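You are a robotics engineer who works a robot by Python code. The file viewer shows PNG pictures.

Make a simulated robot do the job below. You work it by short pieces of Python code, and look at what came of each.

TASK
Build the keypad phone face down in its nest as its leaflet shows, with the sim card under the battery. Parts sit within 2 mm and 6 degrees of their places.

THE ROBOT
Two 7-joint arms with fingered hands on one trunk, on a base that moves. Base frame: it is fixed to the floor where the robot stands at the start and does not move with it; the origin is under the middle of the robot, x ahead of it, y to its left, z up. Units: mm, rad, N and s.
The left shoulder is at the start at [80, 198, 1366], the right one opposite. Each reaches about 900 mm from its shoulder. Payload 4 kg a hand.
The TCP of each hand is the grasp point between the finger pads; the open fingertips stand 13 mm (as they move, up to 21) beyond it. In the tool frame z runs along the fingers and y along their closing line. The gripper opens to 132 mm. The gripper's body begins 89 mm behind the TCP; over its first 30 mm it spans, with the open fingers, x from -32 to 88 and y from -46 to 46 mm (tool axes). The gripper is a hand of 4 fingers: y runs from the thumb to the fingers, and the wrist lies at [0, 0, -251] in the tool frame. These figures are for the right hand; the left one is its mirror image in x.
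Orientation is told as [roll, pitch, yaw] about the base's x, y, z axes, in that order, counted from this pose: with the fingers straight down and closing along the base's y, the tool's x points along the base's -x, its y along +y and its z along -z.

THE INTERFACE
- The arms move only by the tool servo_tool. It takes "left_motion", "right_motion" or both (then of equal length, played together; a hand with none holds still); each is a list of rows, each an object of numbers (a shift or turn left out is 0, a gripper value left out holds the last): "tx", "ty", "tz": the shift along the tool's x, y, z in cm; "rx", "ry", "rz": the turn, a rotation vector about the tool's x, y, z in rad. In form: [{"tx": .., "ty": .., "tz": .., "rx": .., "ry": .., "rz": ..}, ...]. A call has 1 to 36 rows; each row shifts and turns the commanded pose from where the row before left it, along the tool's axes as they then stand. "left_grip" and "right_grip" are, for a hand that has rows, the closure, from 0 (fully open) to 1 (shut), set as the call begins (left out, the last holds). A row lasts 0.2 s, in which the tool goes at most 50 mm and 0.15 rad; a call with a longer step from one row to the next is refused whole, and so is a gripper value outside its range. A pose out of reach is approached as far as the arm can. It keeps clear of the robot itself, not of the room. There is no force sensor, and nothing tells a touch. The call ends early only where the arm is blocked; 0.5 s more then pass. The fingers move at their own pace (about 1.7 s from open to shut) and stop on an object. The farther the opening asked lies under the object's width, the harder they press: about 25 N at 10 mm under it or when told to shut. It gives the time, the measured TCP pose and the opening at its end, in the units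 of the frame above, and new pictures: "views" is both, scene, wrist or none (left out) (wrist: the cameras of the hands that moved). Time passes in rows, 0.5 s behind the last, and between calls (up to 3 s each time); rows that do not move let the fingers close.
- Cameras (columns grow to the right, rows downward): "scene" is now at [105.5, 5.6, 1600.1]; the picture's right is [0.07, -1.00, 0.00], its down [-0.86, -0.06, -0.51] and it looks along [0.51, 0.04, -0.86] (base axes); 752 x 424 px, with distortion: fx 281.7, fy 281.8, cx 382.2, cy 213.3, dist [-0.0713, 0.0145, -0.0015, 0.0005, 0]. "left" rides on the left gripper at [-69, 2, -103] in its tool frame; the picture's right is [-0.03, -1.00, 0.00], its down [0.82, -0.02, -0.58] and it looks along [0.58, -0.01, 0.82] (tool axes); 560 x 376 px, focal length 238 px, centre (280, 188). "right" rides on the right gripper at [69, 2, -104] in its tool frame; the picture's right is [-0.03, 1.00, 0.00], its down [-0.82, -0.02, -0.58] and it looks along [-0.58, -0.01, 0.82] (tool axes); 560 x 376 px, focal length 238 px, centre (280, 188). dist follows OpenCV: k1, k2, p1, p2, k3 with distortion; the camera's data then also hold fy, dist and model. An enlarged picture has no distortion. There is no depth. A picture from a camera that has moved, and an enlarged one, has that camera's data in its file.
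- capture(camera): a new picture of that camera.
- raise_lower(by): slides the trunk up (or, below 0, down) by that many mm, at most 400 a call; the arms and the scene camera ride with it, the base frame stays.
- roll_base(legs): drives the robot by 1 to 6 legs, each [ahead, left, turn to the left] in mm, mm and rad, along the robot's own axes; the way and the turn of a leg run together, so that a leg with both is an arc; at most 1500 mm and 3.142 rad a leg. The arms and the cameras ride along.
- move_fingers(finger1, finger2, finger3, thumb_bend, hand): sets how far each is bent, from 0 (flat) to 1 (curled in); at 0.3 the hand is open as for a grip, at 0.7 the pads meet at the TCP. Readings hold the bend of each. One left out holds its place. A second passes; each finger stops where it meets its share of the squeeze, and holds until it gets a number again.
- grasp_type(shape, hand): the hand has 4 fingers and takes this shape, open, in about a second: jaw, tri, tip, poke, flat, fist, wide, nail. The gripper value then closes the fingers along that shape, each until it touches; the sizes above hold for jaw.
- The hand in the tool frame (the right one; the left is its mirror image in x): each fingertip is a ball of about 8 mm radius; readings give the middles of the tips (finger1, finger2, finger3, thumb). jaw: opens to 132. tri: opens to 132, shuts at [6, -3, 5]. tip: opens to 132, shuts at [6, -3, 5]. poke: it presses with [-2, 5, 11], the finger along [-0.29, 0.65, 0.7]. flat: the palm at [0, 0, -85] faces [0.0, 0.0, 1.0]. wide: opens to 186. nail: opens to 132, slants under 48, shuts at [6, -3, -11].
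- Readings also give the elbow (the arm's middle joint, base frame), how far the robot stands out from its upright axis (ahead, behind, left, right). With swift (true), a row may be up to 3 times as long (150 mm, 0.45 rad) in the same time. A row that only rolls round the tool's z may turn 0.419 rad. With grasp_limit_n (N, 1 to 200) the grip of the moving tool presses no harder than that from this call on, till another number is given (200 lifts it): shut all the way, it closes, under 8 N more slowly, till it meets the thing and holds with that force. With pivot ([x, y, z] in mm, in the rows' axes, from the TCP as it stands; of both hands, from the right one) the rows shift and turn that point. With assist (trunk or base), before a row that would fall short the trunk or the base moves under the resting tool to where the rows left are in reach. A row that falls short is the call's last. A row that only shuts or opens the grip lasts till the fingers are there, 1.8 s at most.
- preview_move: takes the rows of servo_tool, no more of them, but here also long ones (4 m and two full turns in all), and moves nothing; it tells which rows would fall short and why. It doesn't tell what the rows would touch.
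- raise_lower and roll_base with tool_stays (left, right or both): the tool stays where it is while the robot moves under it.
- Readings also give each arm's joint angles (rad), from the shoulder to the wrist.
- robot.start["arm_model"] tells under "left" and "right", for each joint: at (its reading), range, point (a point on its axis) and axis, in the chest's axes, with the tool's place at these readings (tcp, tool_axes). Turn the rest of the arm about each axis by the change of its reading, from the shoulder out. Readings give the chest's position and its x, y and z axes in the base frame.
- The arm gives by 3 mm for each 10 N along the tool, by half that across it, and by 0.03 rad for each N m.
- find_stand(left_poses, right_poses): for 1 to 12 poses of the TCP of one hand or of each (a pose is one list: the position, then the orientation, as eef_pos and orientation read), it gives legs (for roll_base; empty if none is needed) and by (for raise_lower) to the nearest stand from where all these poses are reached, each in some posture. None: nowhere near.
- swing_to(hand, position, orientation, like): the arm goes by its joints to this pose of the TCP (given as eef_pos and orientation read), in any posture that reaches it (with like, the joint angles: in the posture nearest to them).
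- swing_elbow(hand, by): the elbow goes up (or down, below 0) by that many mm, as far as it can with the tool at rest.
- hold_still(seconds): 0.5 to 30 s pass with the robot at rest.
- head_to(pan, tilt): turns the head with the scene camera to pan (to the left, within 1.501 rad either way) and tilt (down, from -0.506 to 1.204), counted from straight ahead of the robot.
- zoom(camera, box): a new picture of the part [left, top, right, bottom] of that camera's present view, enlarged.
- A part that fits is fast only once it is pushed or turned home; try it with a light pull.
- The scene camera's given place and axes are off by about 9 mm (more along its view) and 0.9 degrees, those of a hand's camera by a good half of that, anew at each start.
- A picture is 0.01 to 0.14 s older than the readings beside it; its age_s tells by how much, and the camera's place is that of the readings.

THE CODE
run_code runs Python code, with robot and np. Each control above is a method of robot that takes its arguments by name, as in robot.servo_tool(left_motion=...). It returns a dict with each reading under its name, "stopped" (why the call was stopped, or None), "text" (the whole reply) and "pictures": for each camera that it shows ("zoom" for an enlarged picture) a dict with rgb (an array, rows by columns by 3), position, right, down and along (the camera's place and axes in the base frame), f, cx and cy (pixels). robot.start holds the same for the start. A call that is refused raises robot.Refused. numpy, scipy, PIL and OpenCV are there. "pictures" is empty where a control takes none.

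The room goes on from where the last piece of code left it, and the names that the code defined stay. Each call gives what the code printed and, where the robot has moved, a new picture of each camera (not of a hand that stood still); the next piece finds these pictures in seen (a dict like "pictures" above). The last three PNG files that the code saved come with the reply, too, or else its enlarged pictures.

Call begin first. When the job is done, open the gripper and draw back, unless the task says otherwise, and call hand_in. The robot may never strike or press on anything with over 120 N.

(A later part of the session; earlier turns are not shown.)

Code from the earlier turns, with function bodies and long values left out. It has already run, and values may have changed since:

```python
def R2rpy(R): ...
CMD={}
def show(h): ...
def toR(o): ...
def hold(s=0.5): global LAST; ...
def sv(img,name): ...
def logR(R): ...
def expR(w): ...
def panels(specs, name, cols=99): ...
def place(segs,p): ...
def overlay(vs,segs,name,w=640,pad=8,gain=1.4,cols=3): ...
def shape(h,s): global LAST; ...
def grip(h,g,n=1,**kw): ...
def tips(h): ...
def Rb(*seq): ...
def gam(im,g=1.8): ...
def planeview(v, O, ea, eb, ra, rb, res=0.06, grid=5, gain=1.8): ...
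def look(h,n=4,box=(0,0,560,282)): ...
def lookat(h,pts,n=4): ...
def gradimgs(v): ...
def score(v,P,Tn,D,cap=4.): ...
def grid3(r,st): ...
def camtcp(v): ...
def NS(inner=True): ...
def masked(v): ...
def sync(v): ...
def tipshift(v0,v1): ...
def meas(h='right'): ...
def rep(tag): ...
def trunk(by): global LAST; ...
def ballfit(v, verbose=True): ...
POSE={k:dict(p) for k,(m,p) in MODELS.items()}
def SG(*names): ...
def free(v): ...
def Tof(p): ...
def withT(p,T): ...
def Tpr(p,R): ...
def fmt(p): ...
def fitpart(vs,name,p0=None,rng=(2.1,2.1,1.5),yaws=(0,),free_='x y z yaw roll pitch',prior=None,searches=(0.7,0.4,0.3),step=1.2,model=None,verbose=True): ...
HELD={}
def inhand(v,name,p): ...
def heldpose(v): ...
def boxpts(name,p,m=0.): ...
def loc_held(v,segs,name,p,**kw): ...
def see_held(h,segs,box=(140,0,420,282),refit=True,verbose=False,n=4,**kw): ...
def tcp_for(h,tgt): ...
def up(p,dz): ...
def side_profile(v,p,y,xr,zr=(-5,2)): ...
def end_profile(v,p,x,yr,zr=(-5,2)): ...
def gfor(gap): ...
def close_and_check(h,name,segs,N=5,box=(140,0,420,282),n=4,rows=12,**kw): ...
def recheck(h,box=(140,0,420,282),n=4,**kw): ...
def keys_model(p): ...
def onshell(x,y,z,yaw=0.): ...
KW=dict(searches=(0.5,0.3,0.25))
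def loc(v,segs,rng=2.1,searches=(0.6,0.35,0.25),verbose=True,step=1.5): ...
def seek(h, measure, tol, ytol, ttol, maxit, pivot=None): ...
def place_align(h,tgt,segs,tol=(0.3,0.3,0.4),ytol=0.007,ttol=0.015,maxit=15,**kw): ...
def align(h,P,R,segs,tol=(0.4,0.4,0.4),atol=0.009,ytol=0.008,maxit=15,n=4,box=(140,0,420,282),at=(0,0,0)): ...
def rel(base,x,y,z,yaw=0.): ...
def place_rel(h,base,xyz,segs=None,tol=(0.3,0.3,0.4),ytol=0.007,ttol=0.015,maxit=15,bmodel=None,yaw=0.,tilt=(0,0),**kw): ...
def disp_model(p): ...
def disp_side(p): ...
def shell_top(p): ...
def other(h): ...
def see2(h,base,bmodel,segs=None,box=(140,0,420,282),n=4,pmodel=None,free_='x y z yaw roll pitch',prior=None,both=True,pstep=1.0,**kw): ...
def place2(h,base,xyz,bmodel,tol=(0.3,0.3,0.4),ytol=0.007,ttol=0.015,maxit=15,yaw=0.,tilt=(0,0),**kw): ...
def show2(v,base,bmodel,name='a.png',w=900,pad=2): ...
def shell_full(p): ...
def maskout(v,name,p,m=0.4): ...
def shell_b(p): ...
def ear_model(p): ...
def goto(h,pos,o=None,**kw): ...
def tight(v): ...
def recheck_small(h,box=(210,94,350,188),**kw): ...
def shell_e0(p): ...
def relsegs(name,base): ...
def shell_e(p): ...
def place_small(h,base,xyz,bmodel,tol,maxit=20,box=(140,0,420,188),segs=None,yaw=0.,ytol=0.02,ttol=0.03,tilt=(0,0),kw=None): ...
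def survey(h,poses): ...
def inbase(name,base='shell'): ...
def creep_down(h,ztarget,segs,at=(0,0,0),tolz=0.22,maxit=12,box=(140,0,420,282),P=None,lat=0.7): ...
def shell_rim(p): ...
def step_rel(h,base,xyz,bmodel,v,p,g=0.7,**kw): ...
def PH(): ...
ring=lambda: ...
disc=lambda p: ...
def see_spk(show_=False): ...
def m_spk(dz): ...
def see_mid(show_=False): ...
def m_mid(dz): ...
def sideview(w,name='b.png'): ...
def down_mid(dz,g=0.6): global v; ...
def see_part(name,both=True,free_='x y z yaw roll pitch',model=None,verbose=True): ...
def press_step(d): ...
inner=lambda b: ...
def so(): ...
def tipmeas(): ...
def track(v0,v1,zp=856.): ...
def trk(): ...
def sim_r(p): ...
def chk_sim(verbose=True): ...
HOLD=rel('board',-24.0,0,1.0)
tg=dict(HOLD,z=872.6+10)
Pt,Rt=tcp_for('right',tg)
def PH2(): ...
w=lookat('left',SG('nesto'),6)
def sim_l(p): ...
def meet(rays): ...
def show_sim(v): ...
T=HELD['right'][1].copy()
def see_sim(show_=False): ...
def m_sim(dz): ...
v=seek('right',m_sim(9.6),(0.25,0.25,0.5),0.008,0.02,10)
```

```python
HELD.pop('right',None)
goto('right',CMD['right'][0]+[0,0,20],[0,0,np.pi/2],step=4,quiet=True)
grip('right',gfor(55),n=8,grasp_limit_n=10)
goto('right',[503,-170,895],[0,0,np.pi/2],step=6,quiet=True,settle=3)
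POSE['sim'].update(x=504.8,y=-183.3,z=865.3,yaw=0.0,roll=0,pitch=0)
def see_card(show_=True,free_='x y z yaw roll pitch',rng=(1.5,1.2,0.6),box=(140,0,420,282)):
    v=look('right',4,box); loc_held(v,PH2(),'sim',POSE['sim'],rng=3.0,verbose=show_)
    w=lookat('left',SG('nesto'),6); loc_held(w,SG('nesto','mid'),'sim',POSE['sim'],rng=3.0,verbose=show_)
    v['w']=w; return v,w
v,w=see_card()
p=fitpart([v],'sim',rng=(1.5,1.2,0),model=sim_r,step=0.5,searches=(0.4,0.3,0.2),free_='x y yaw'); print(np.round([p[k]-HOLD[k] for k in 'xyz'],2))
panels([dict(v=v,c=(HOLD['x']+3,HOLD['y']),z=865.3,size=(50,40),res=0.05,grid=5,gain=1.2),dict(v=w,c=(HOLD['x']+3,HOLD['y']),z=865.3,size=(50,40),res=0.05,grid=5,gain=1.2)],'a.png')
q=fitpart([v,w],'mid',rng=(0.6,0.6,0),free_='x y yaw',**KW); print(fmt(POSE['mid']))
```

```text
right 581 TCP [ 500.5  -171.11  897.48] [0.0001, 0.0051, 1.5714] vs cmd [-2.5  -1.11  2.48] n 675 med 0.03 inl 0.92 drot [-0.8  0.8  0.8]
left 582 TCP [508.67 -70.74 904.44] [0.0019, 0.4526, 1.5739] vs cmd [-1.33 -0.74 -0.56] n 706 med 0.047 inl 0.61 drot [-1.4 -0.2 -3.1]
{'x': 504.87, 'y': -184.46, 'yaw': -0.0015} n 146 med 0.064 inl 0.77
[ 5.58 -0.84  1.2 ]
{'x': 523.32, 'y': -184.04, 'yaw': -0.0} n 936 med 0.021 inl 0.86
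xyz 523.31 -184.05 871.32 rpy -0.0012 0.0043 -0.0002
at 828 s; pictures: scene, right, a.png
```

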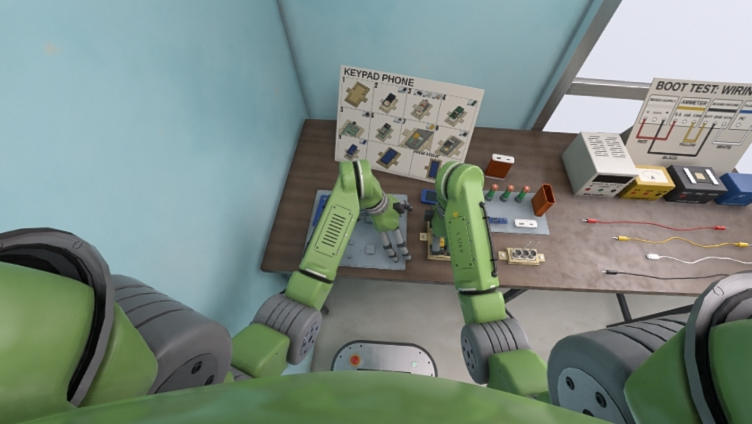

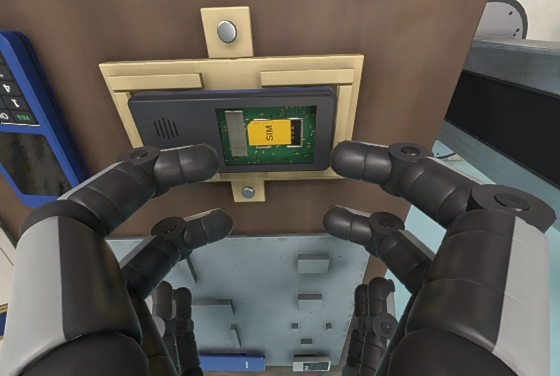

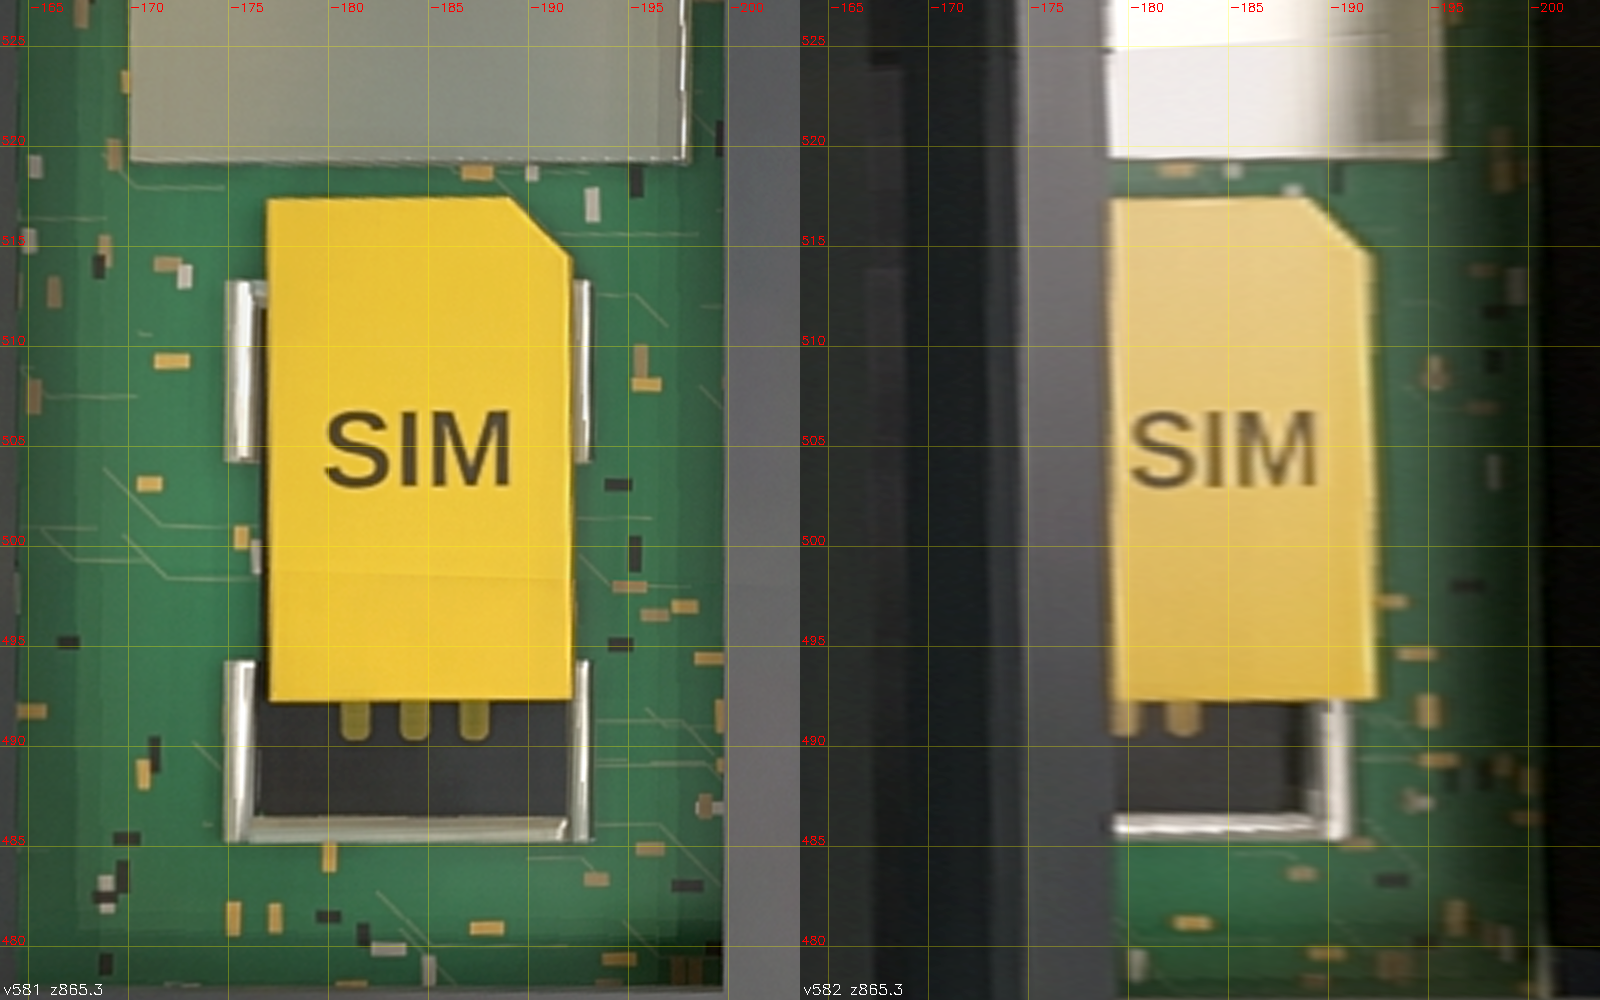

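```python
POSE['sim']=dict(p); free(v); free(w)
goto('right',[506,-201,915],[0,0,np.pi/2],step=8,quiet=True)
shape('right','jaw'); grip('right',1.0,n=10,grasp_limit_n=10); 
goto('right',[506,-201,897],[0,0,np.pi/2],step=6,quiet=True,settle=3); hold(); show('right'); print(tips('right'))
v=look('right',4,(140,0,420,282)); loc_held(v,PH2(),'sim',POSE['sim'],rng=3.0); P_,R_=camtcp(v)
w=lookat('left',np.concatenate([SG('nesto').reshape(-1,3),[P_+[0,18,30],P_+[0,-18,30]]]),6); loc_held(w,SG('nesto','mid'),'sim',POSE['sim'],rng=3.0)
o=planeview(w,P_+R_@[-18,0,0],np.array([1.,0,0]),np.array([0,0,-1.]),(-45,45),(-22,28),res=0.06,grid=5,gain=1.8); sv(o,'b.png'); sv(gam(v['img'],1.3),'a.png'); free(v); free(w)
```

```text
right [ 504.2 -202.7  899. ] [-0.002  0.006  1.572] w 0.0 | read-cmd [-1.8 -1.7  2. ] [-0.006 -0.002  0.001]
[[ 18.5   4.    5.5]
 [-18.    5.    5.1]
 [-17.6  -5.3   4.8]
 [ 19.4  -7.    5.5]]
right 583 TCP [ 504.15 -203.74  898.11] [-0.0, 0.0057, 1.5715] vs cmd [-1.85 -2.74  1.11] n 188 med 0.025 inl 0.95 drot [0.3 0.  0.8]
tile mismatch [1426.3  497.5  143.4] [1427.6  497.7  143.3]
tile mismatch [1426.3  497.5  143.4] [1426.1  497.7  143.8]
left 584 TCP [508.78 -70.54 904.63] [0.0015, 0.4517, 1.5734] vs cmd [-1.22 -0.54 -0.37] n 661 med 0.047 inl 0.7 drot [-0.5 -0.3 -2.7]
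at 839 s; pictures: scene, right, b.png, a.png
```

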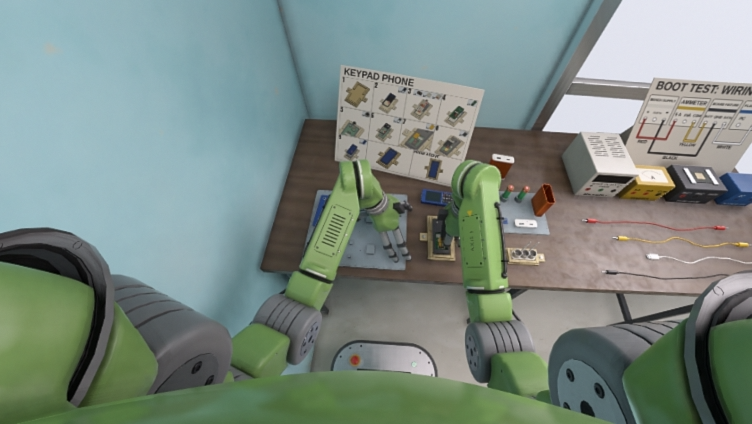

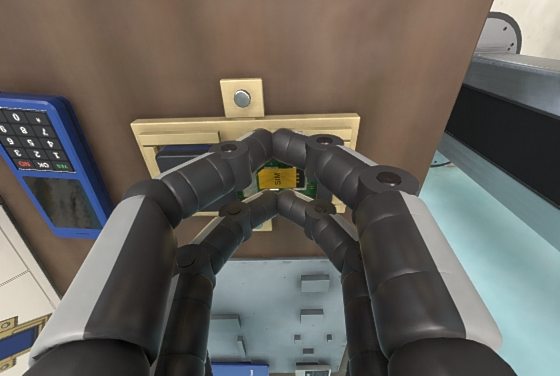

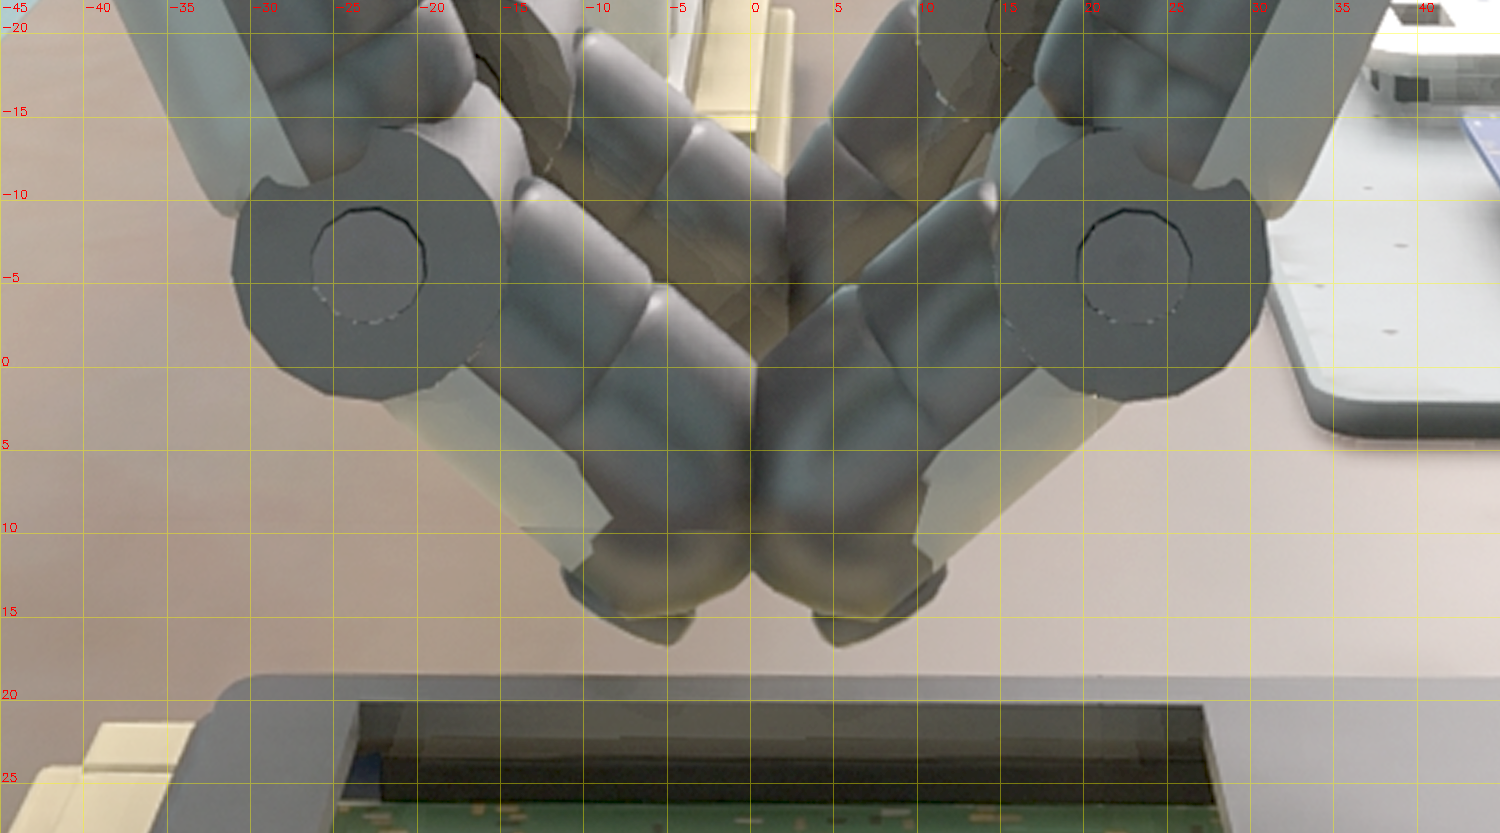

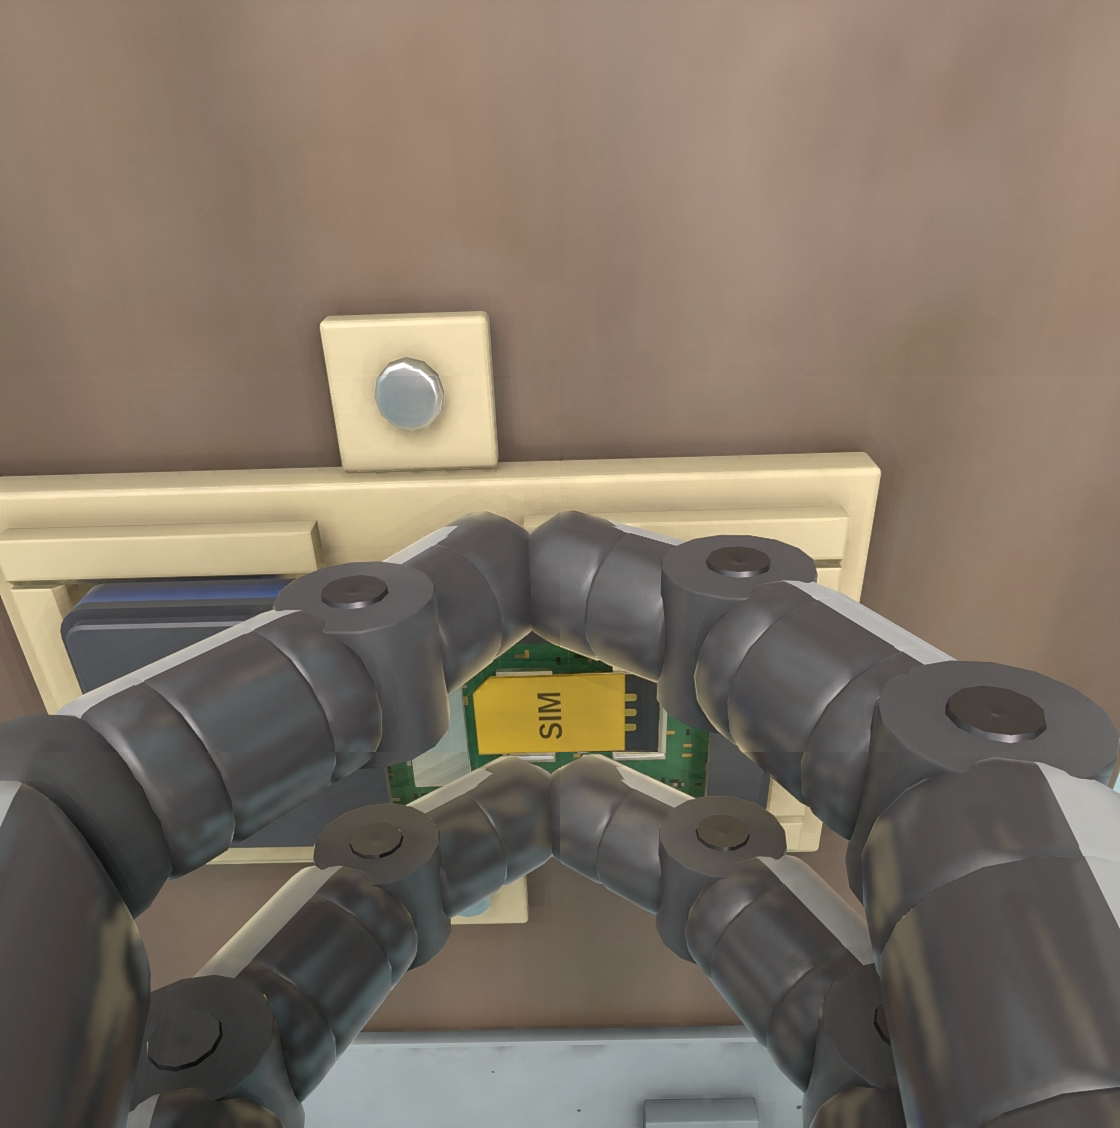

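```python
JF=np.array([-18.0,0,15.3]); RJ=toR([0,0,np.pi/2]); CP=np.array([POSE['sim']['x']+1.0,POSE['sim']['y'],865.3])
def jmeas(pic=False):
    v,w=see_card(False); P_,R_=camtcp(v); pt=P_+R_@JF
    tight(v); p=fitpart([v],'sim',rng=(1.2,0.9,0),model=sim_r,step=0.5,searches=(0.4,0.3,0.2),free_='x y yaw',verbose=False); POSE['sim']=p
    print('tip-holder',(pt-[HOLD['x'],HOLD['y'],865.3]).round(2),'cmd',(CMD['right'][0]+CMD['right'][1]@JF-[HOLD['x'],HOLD['y'],865.3]).round(2),'rot',(logR(R_@RJ.T)*1e3).round(1),'| card',np.round([p[k]-HOLD[k] for k in 'xy'],2),'yaw %.3f'%p['yaw'],'inl %.2f'%v['inl'])
    if pic:
        overlay([v],np.concatenate([place(inner(POSE['board'])[4:],POSE['board']),place(sim_r(0),p)]),'a.png',w=900,pad=8)
        sv(planeview(w,[HOLD['x'],HOLD['y'],865.3],np.array([1.,0,0]),np.array([0,0,-1.]),(-35,40),(-22,8),res=0.06,grid=5,gain=1.8),'b.png')
    free(v); free(w); return pt
pt=P_+R_@JF
goto('right',CMD['right'][0]+(CP+[0,0,9]-pt),RJ@expR(np.zeros(3)),step=3,quiet=True,settle=3); pt=jmeas()
goto('right',CMD['right'][0]+(CP+[0,0,2.5]-pt),step=2,quiet=True,settle=3); pt=jmeas(True)
```

```text
tip-holder [ 6.54 -0.6   9.27] cmd [8.44 1.99 7.99] rot [-4.4 -1.7  0.3] | card [ 5.54 -0.84] yaw 0.007 inl 0.91
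tip-holder [ 6.28 -1.32  2.33] cmd [8.47 1.75 1.23] rot [-3.8 -0.5  0.7] | card [ 5.59 -0.87] yaw 0.005 inl 0.88
at 842 s; pictures: scene, right, a.png, b.png
```

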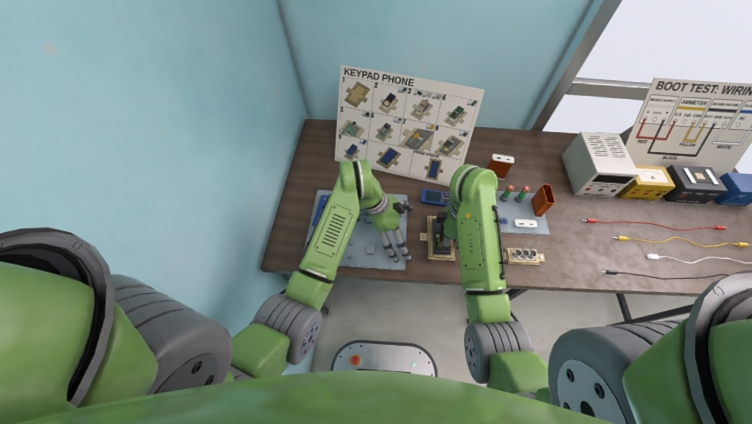

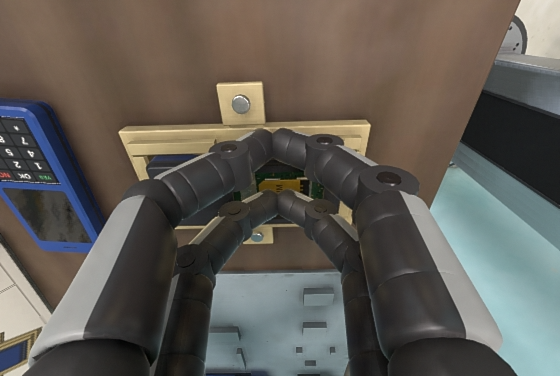

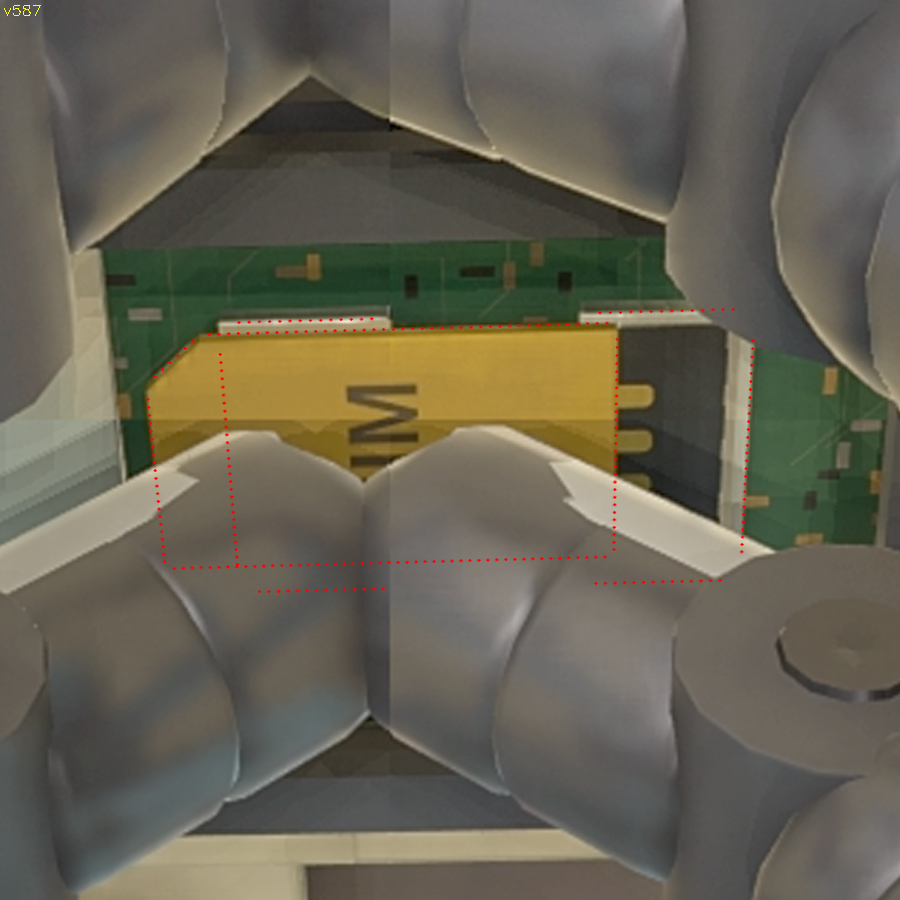

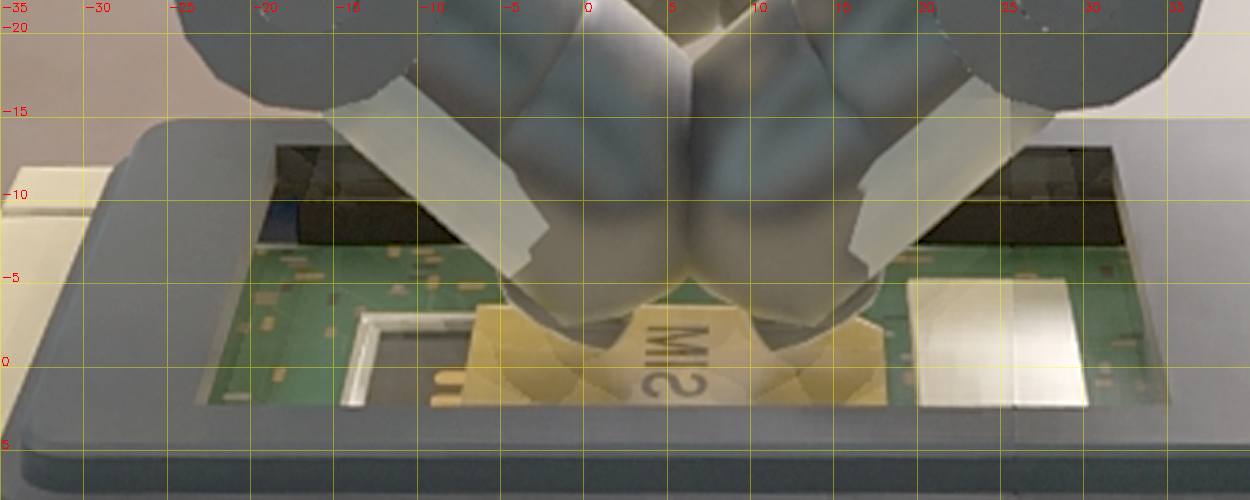

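```python
for dz in (1.6,0.8,0.8):
    goto('right',CMD['right'][0]+[0,0.1,-dz],step=0.8,quiet=True,settle=3); pt=jmeas(True)
```

```text
tip-holder [ 6.52 -0.66  1.82] cmd [ 8.47  1.85 -0.37] rot [-4.9 -1.   0.5] | card [ 5.58 -0.86] yaw 0.006 inl 0.88
tip-holder [ 6.5  -0.93  0.24] cmd [ 8.47  1.95 -1.17] rot [-5.3 -0.4  0.8] | card [ 5.6  -0.86] yaw 0.005 inl 0.91
tip-holder [ 6.31 -0.42 -0.73] cmd [ 8.47  2.05 -1.97] rot [-4.1 -1.6  0.3] | card [ 5.68 -0.71] yaw -0.030 inl 0.91
at 846 s; pictures: scene, right, a.png, b.png
```

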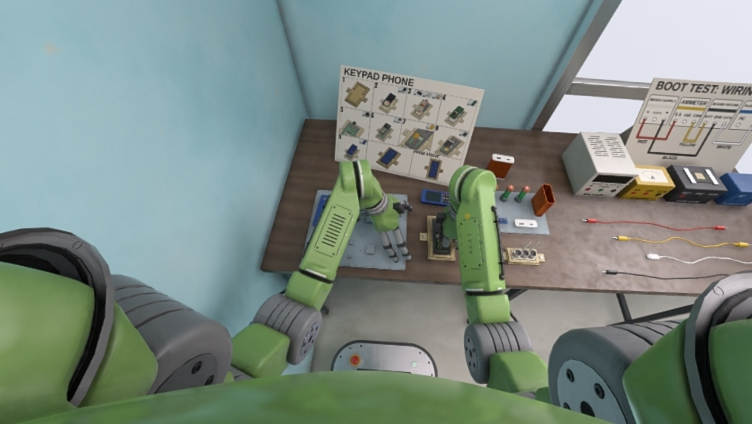

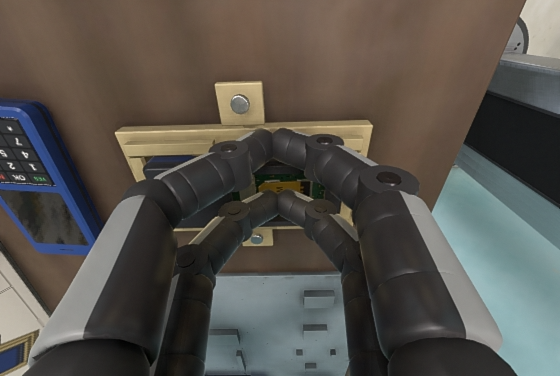

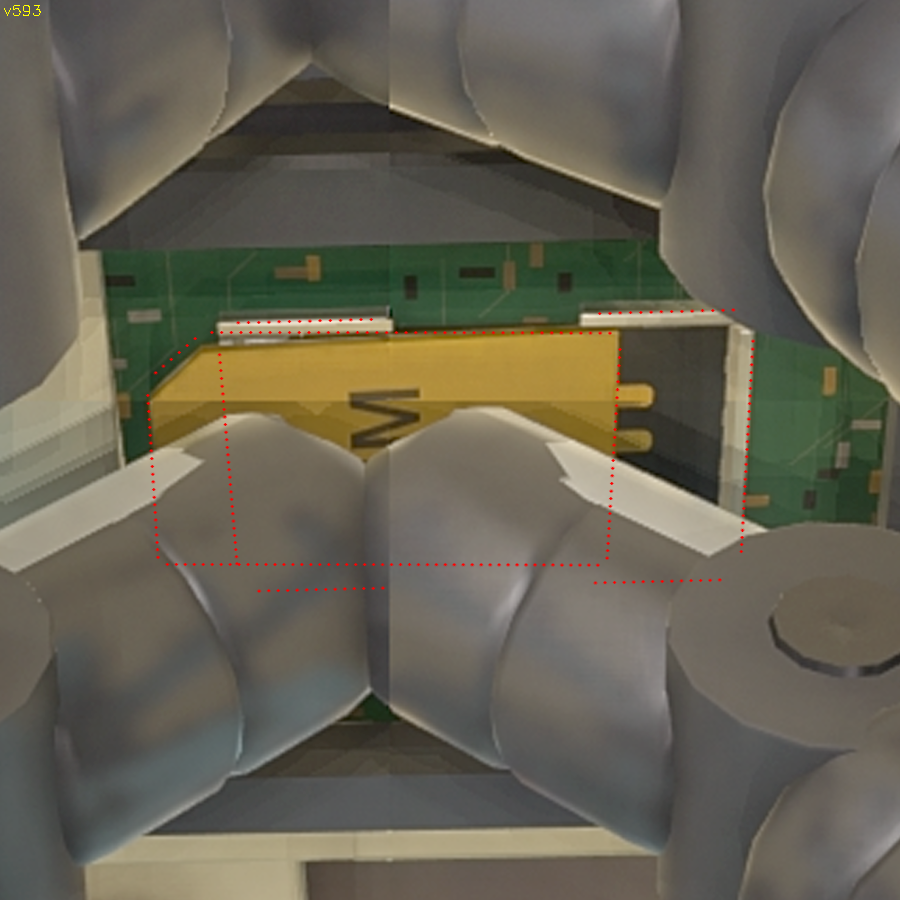

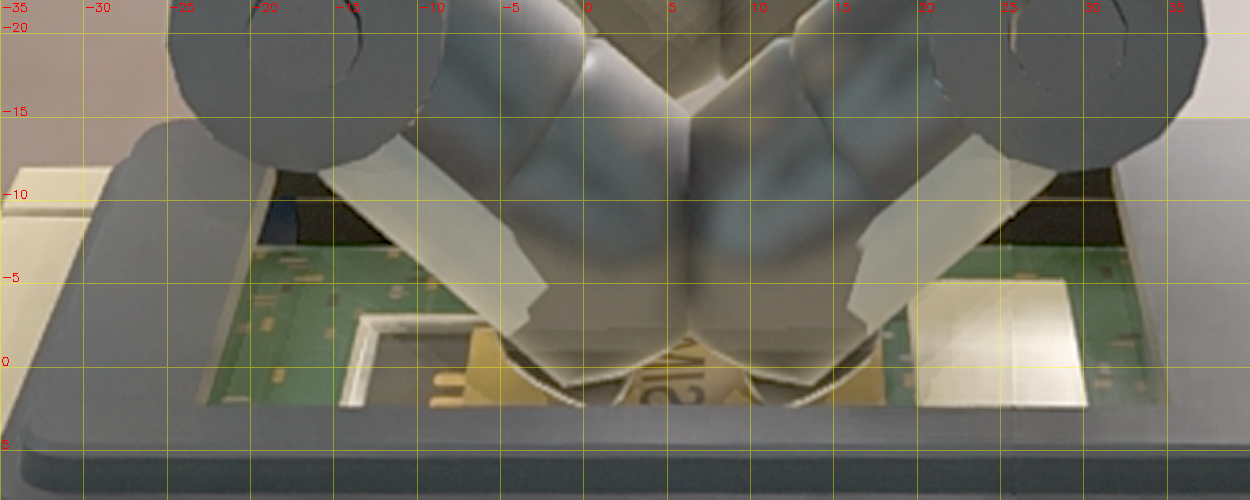

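```python
POSE['sim'].update(z=864.9,pitch=-0.06,y=HOLD['y']-0.1,yaw=0)
for d in ([-1.2,0,-0.5],[-1.5,0,0]):
    goto('right',CMD['right'][0]+d,step=0.5,quiet=True,settle=3); POSE['sim']['x']+=d[0]*0.5; pt=jmeas(True)
```

```text
tip-holder [ 5.86 -0.8  -1.19] cmd [ 7.27  2.05 -2.47] rot [-4.3 -1.4  0.4] | card [ 5.48 -0.23] yaw -0.003 inl 0.90
tip-holder [ 3.72 -0.11 -0.96] cmd [ 5.77  2.05 -2.47] rot [-4.5 -0.4  0.9] | card [ 5.38 -0.25] yaw -0.006 inl 0.92
at 849 s; pictures: scene, a.png, b.png
```

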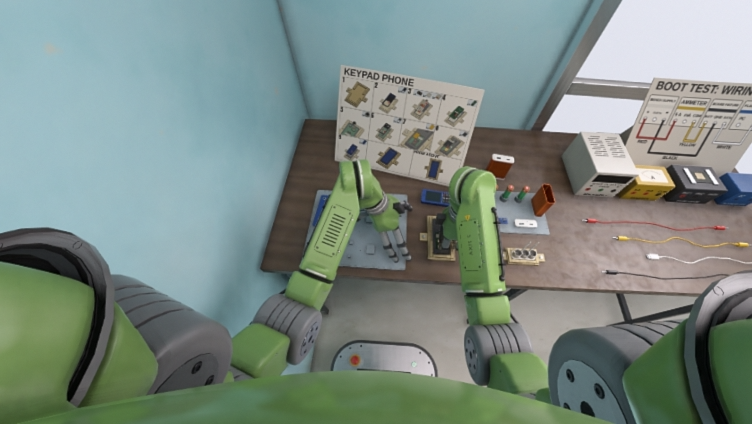

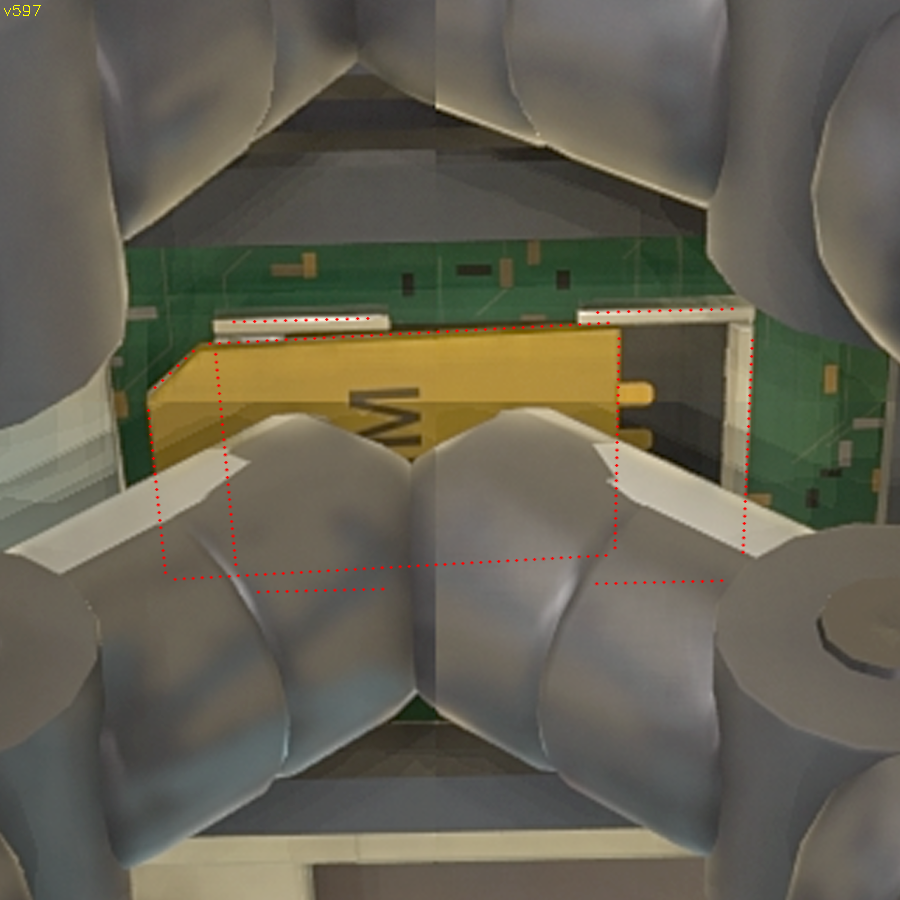

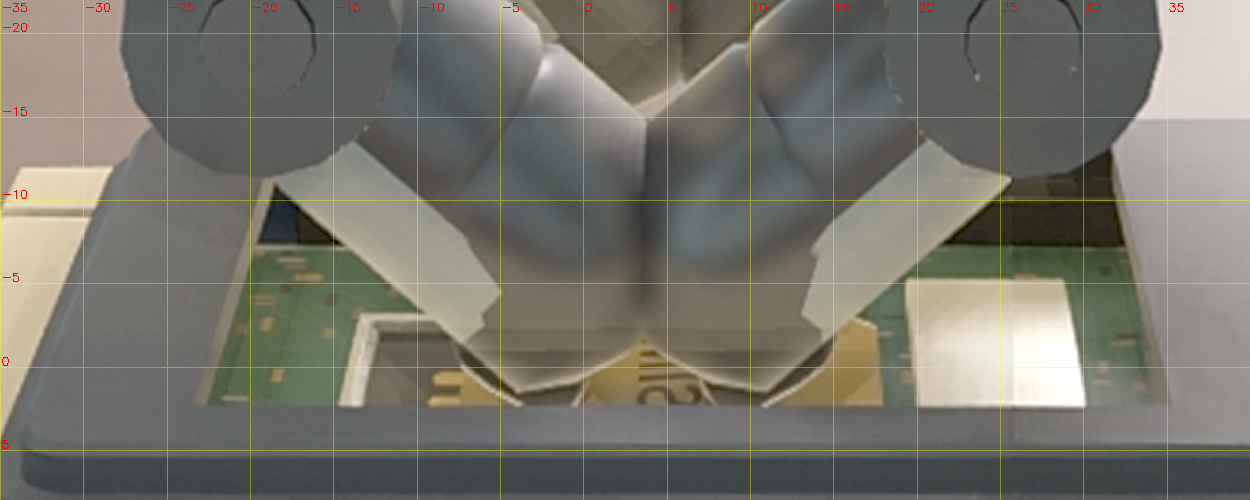

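```python
for d in ([0,0,-1.0],[-1.5,0,-0.1]):
    goto('right',CMD['right'][0]+d,step=0.5,quiet=True,settle=3); POSE['sim']['x']+=d[0]*0.5; pt=jmeas(True)
```

```text
tip-holder [ 3.89 -0.26 -1.23] cmd [ 5.77  2.05 -3.47] rot [-3.8 -0.6  0.9] | card [ 5.5  -0.35] yaw -0.006 inl 0.88
tip-holder [ 2.51 -1.01 -1.1 ] cmd [ 4.27  2.05 -3.57] rot [-4.6 -1.5  0.3] | card [ 5.32 -0.63] yaw -0.016 inl 0.84
at 851 s; pictures: scene, a.png, b.png
```

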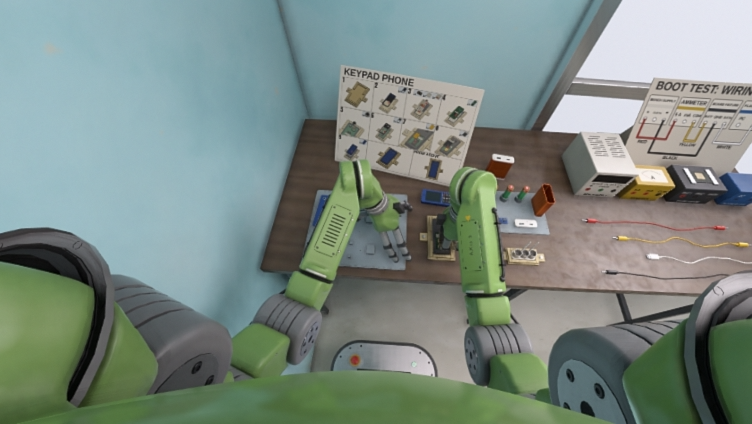

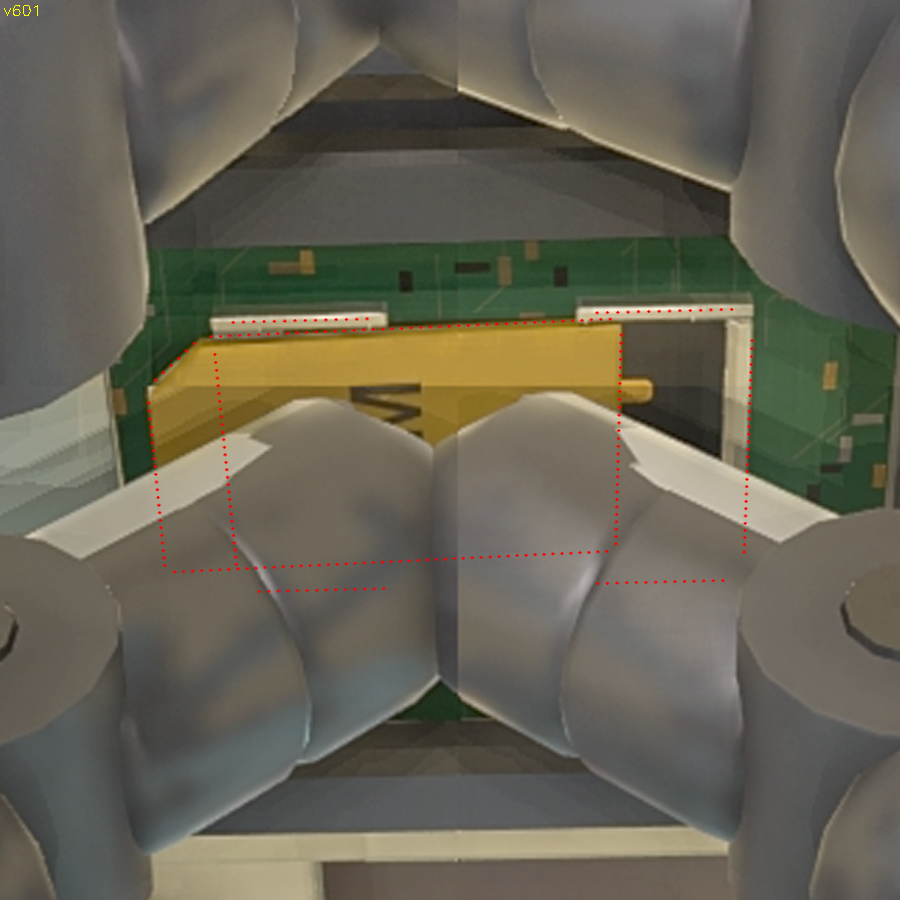

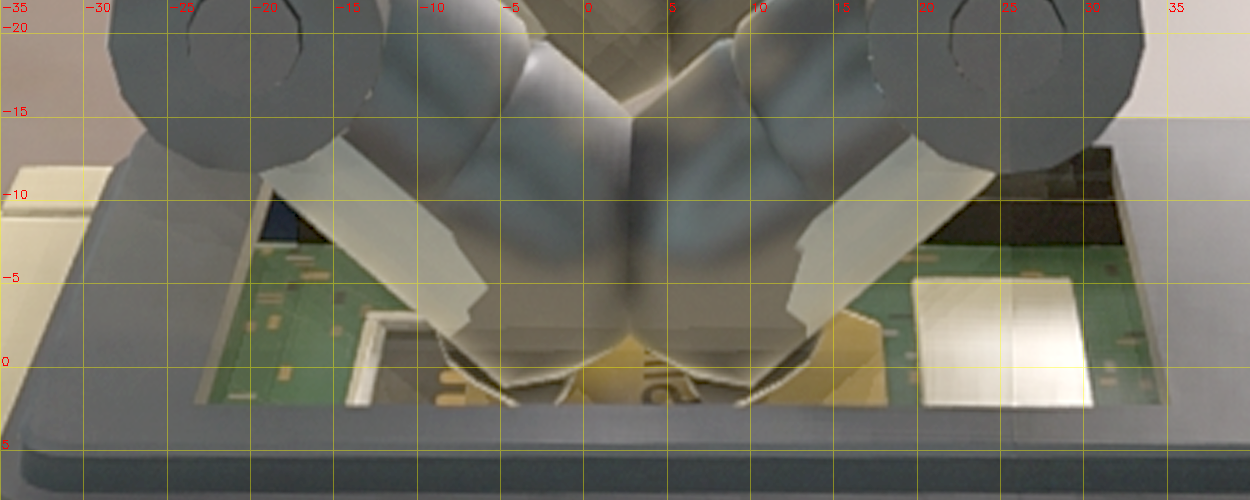

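```python
goto('right',CMD['right'][0]+[0,0,12],step=2,quiet=True,settle=2)
v,w=see_card(False)
q=fitpart([v,w],'mid',rng=(0.6,0.6,0),free_='x y yaw',**KW)
def reloc_phone():
    v=look('right',4,(140,0,420,282)); w=lookat('left',SG('nesto'),6)
    loc(w,SG('nesto'),rng=3.0); q=fitpart([w],'mid',rng=(0.9,0.0,0),free_='x yaw',**KW); free(v); free(w); return q
q=reloc_phone(); print(fmt(POSE['mid']))
```

```text
{'x': 523.29, 'y': -183.91, 'yaw': -0.0038} n 438 med 0.03 inl 0.84
left 606 TCP [508.62 -70.17 904.71] [-0.0028, 0.4502, 1.57] vs cmd [-1.38 -0.17 -0.29] n 338 med 0.024 inl 0.72 drot [1.  0.3 1.5]
{'x': 523.19, 'yaw': -0.0011} n 377 med 0.127 inl 0.49
xyz 523.31 -184.05 871.32 rpy -0.0012 0.0043 -0.0002
at 853 s; pictures: scene, right, 3743_zoom.png, 3744_zoom.png, 3745_zoom.png
```

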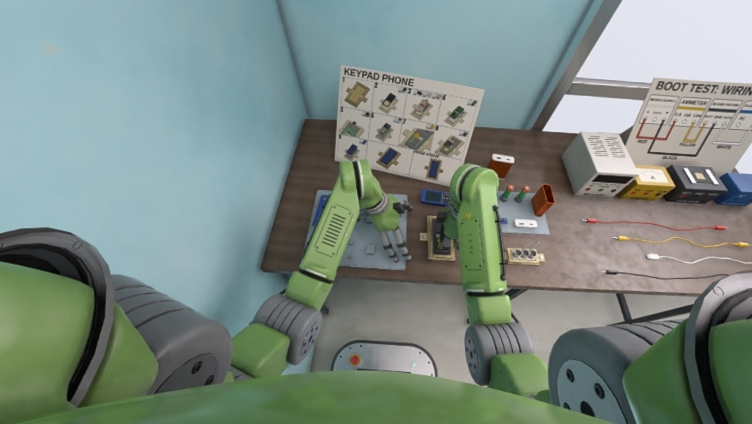

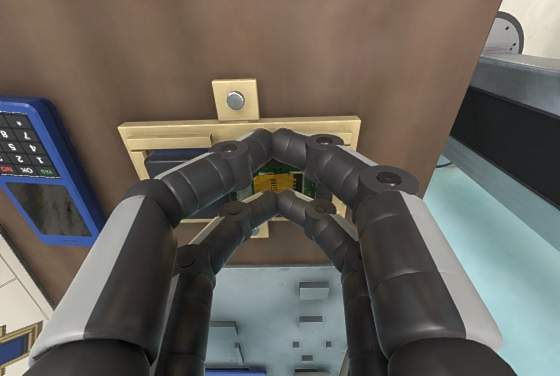

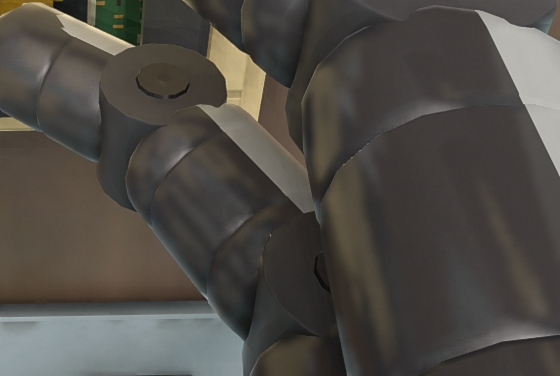

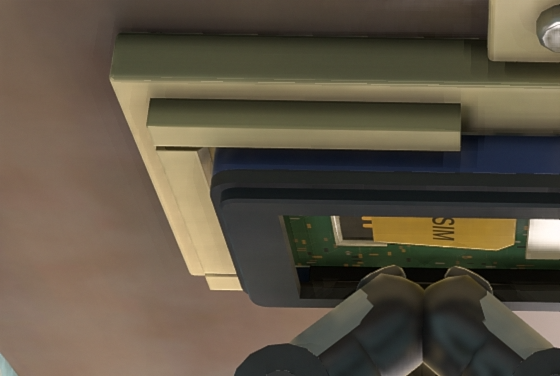

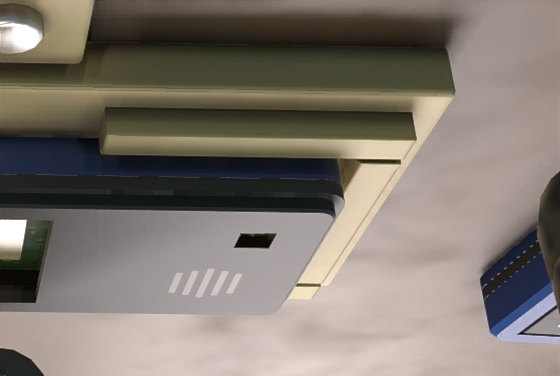

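```python
JF=np.array([-18.0,-5.1,14.45]); RJ=expR(np.array([0.004,0.13,0]))@toR([0,0,np.pi/2]); print((RJ@JF).round(2),(RJ@(JF*[1,-1,1])).round(2),(RJ@(JF*[-1,1,1])).round(2))
O_=np.array([HOLD['x'],HOLD['y'],865.3]); BIAS=np.array([1.9,2.5,-1.3])
def tipgo(t,step=2): goto('right',O_+np.array(t)+BIAS-RJ@JF,RJ,step=step,astep=0.03,quiet=True,settle=3)
tipgo([19.5,0,11],step=3); pt=jmeas()
BIAS=CMD['right'][0]+RJ@JF-pt
tipgo([19.7,0,4.5]); pt=jmeas(); BIAS=0.5*BIAS+0.5*(CMD['right'][0]+RJ@JF-pt)
tipgo([19.7,0,1.5],1); pt=jmeas(True); BIAS=0.6*BIAS+0.4*(CMD['right'][0]+RJ@JF-pt); print(BIAS)
```

```text
[  3.19  18.06 -14.92] [ -6.93  18.06 -13.6 ] [  3.18 -17.94 -15.06]
tip-holder [19.24 -0.7  10.15] cmd [21.4  2.5  9.7] rot [-0.9 -4.2  0.4] | card [ 5.42 -0.62] yaw 0.008 inl 0.91
tip-holder [19.57  0.31  5.87] cmd [21.86  3.2   4.05] rot [-0.1 -4.2  0.3] | card [ 5.41 -0.57] yaw 0.009 inl 0.90
tip-holder [19.7   0.42  1.81] cmd [21.92  3.04  0.37] rot [-0.5 -4.5  0.5] | card [ 5.36 -0.08] yaw -0.003 inl 0.90
[ 2.221  2.874 -1.257]
at 857 s; pictures: scene, right, a.png, b.png
```

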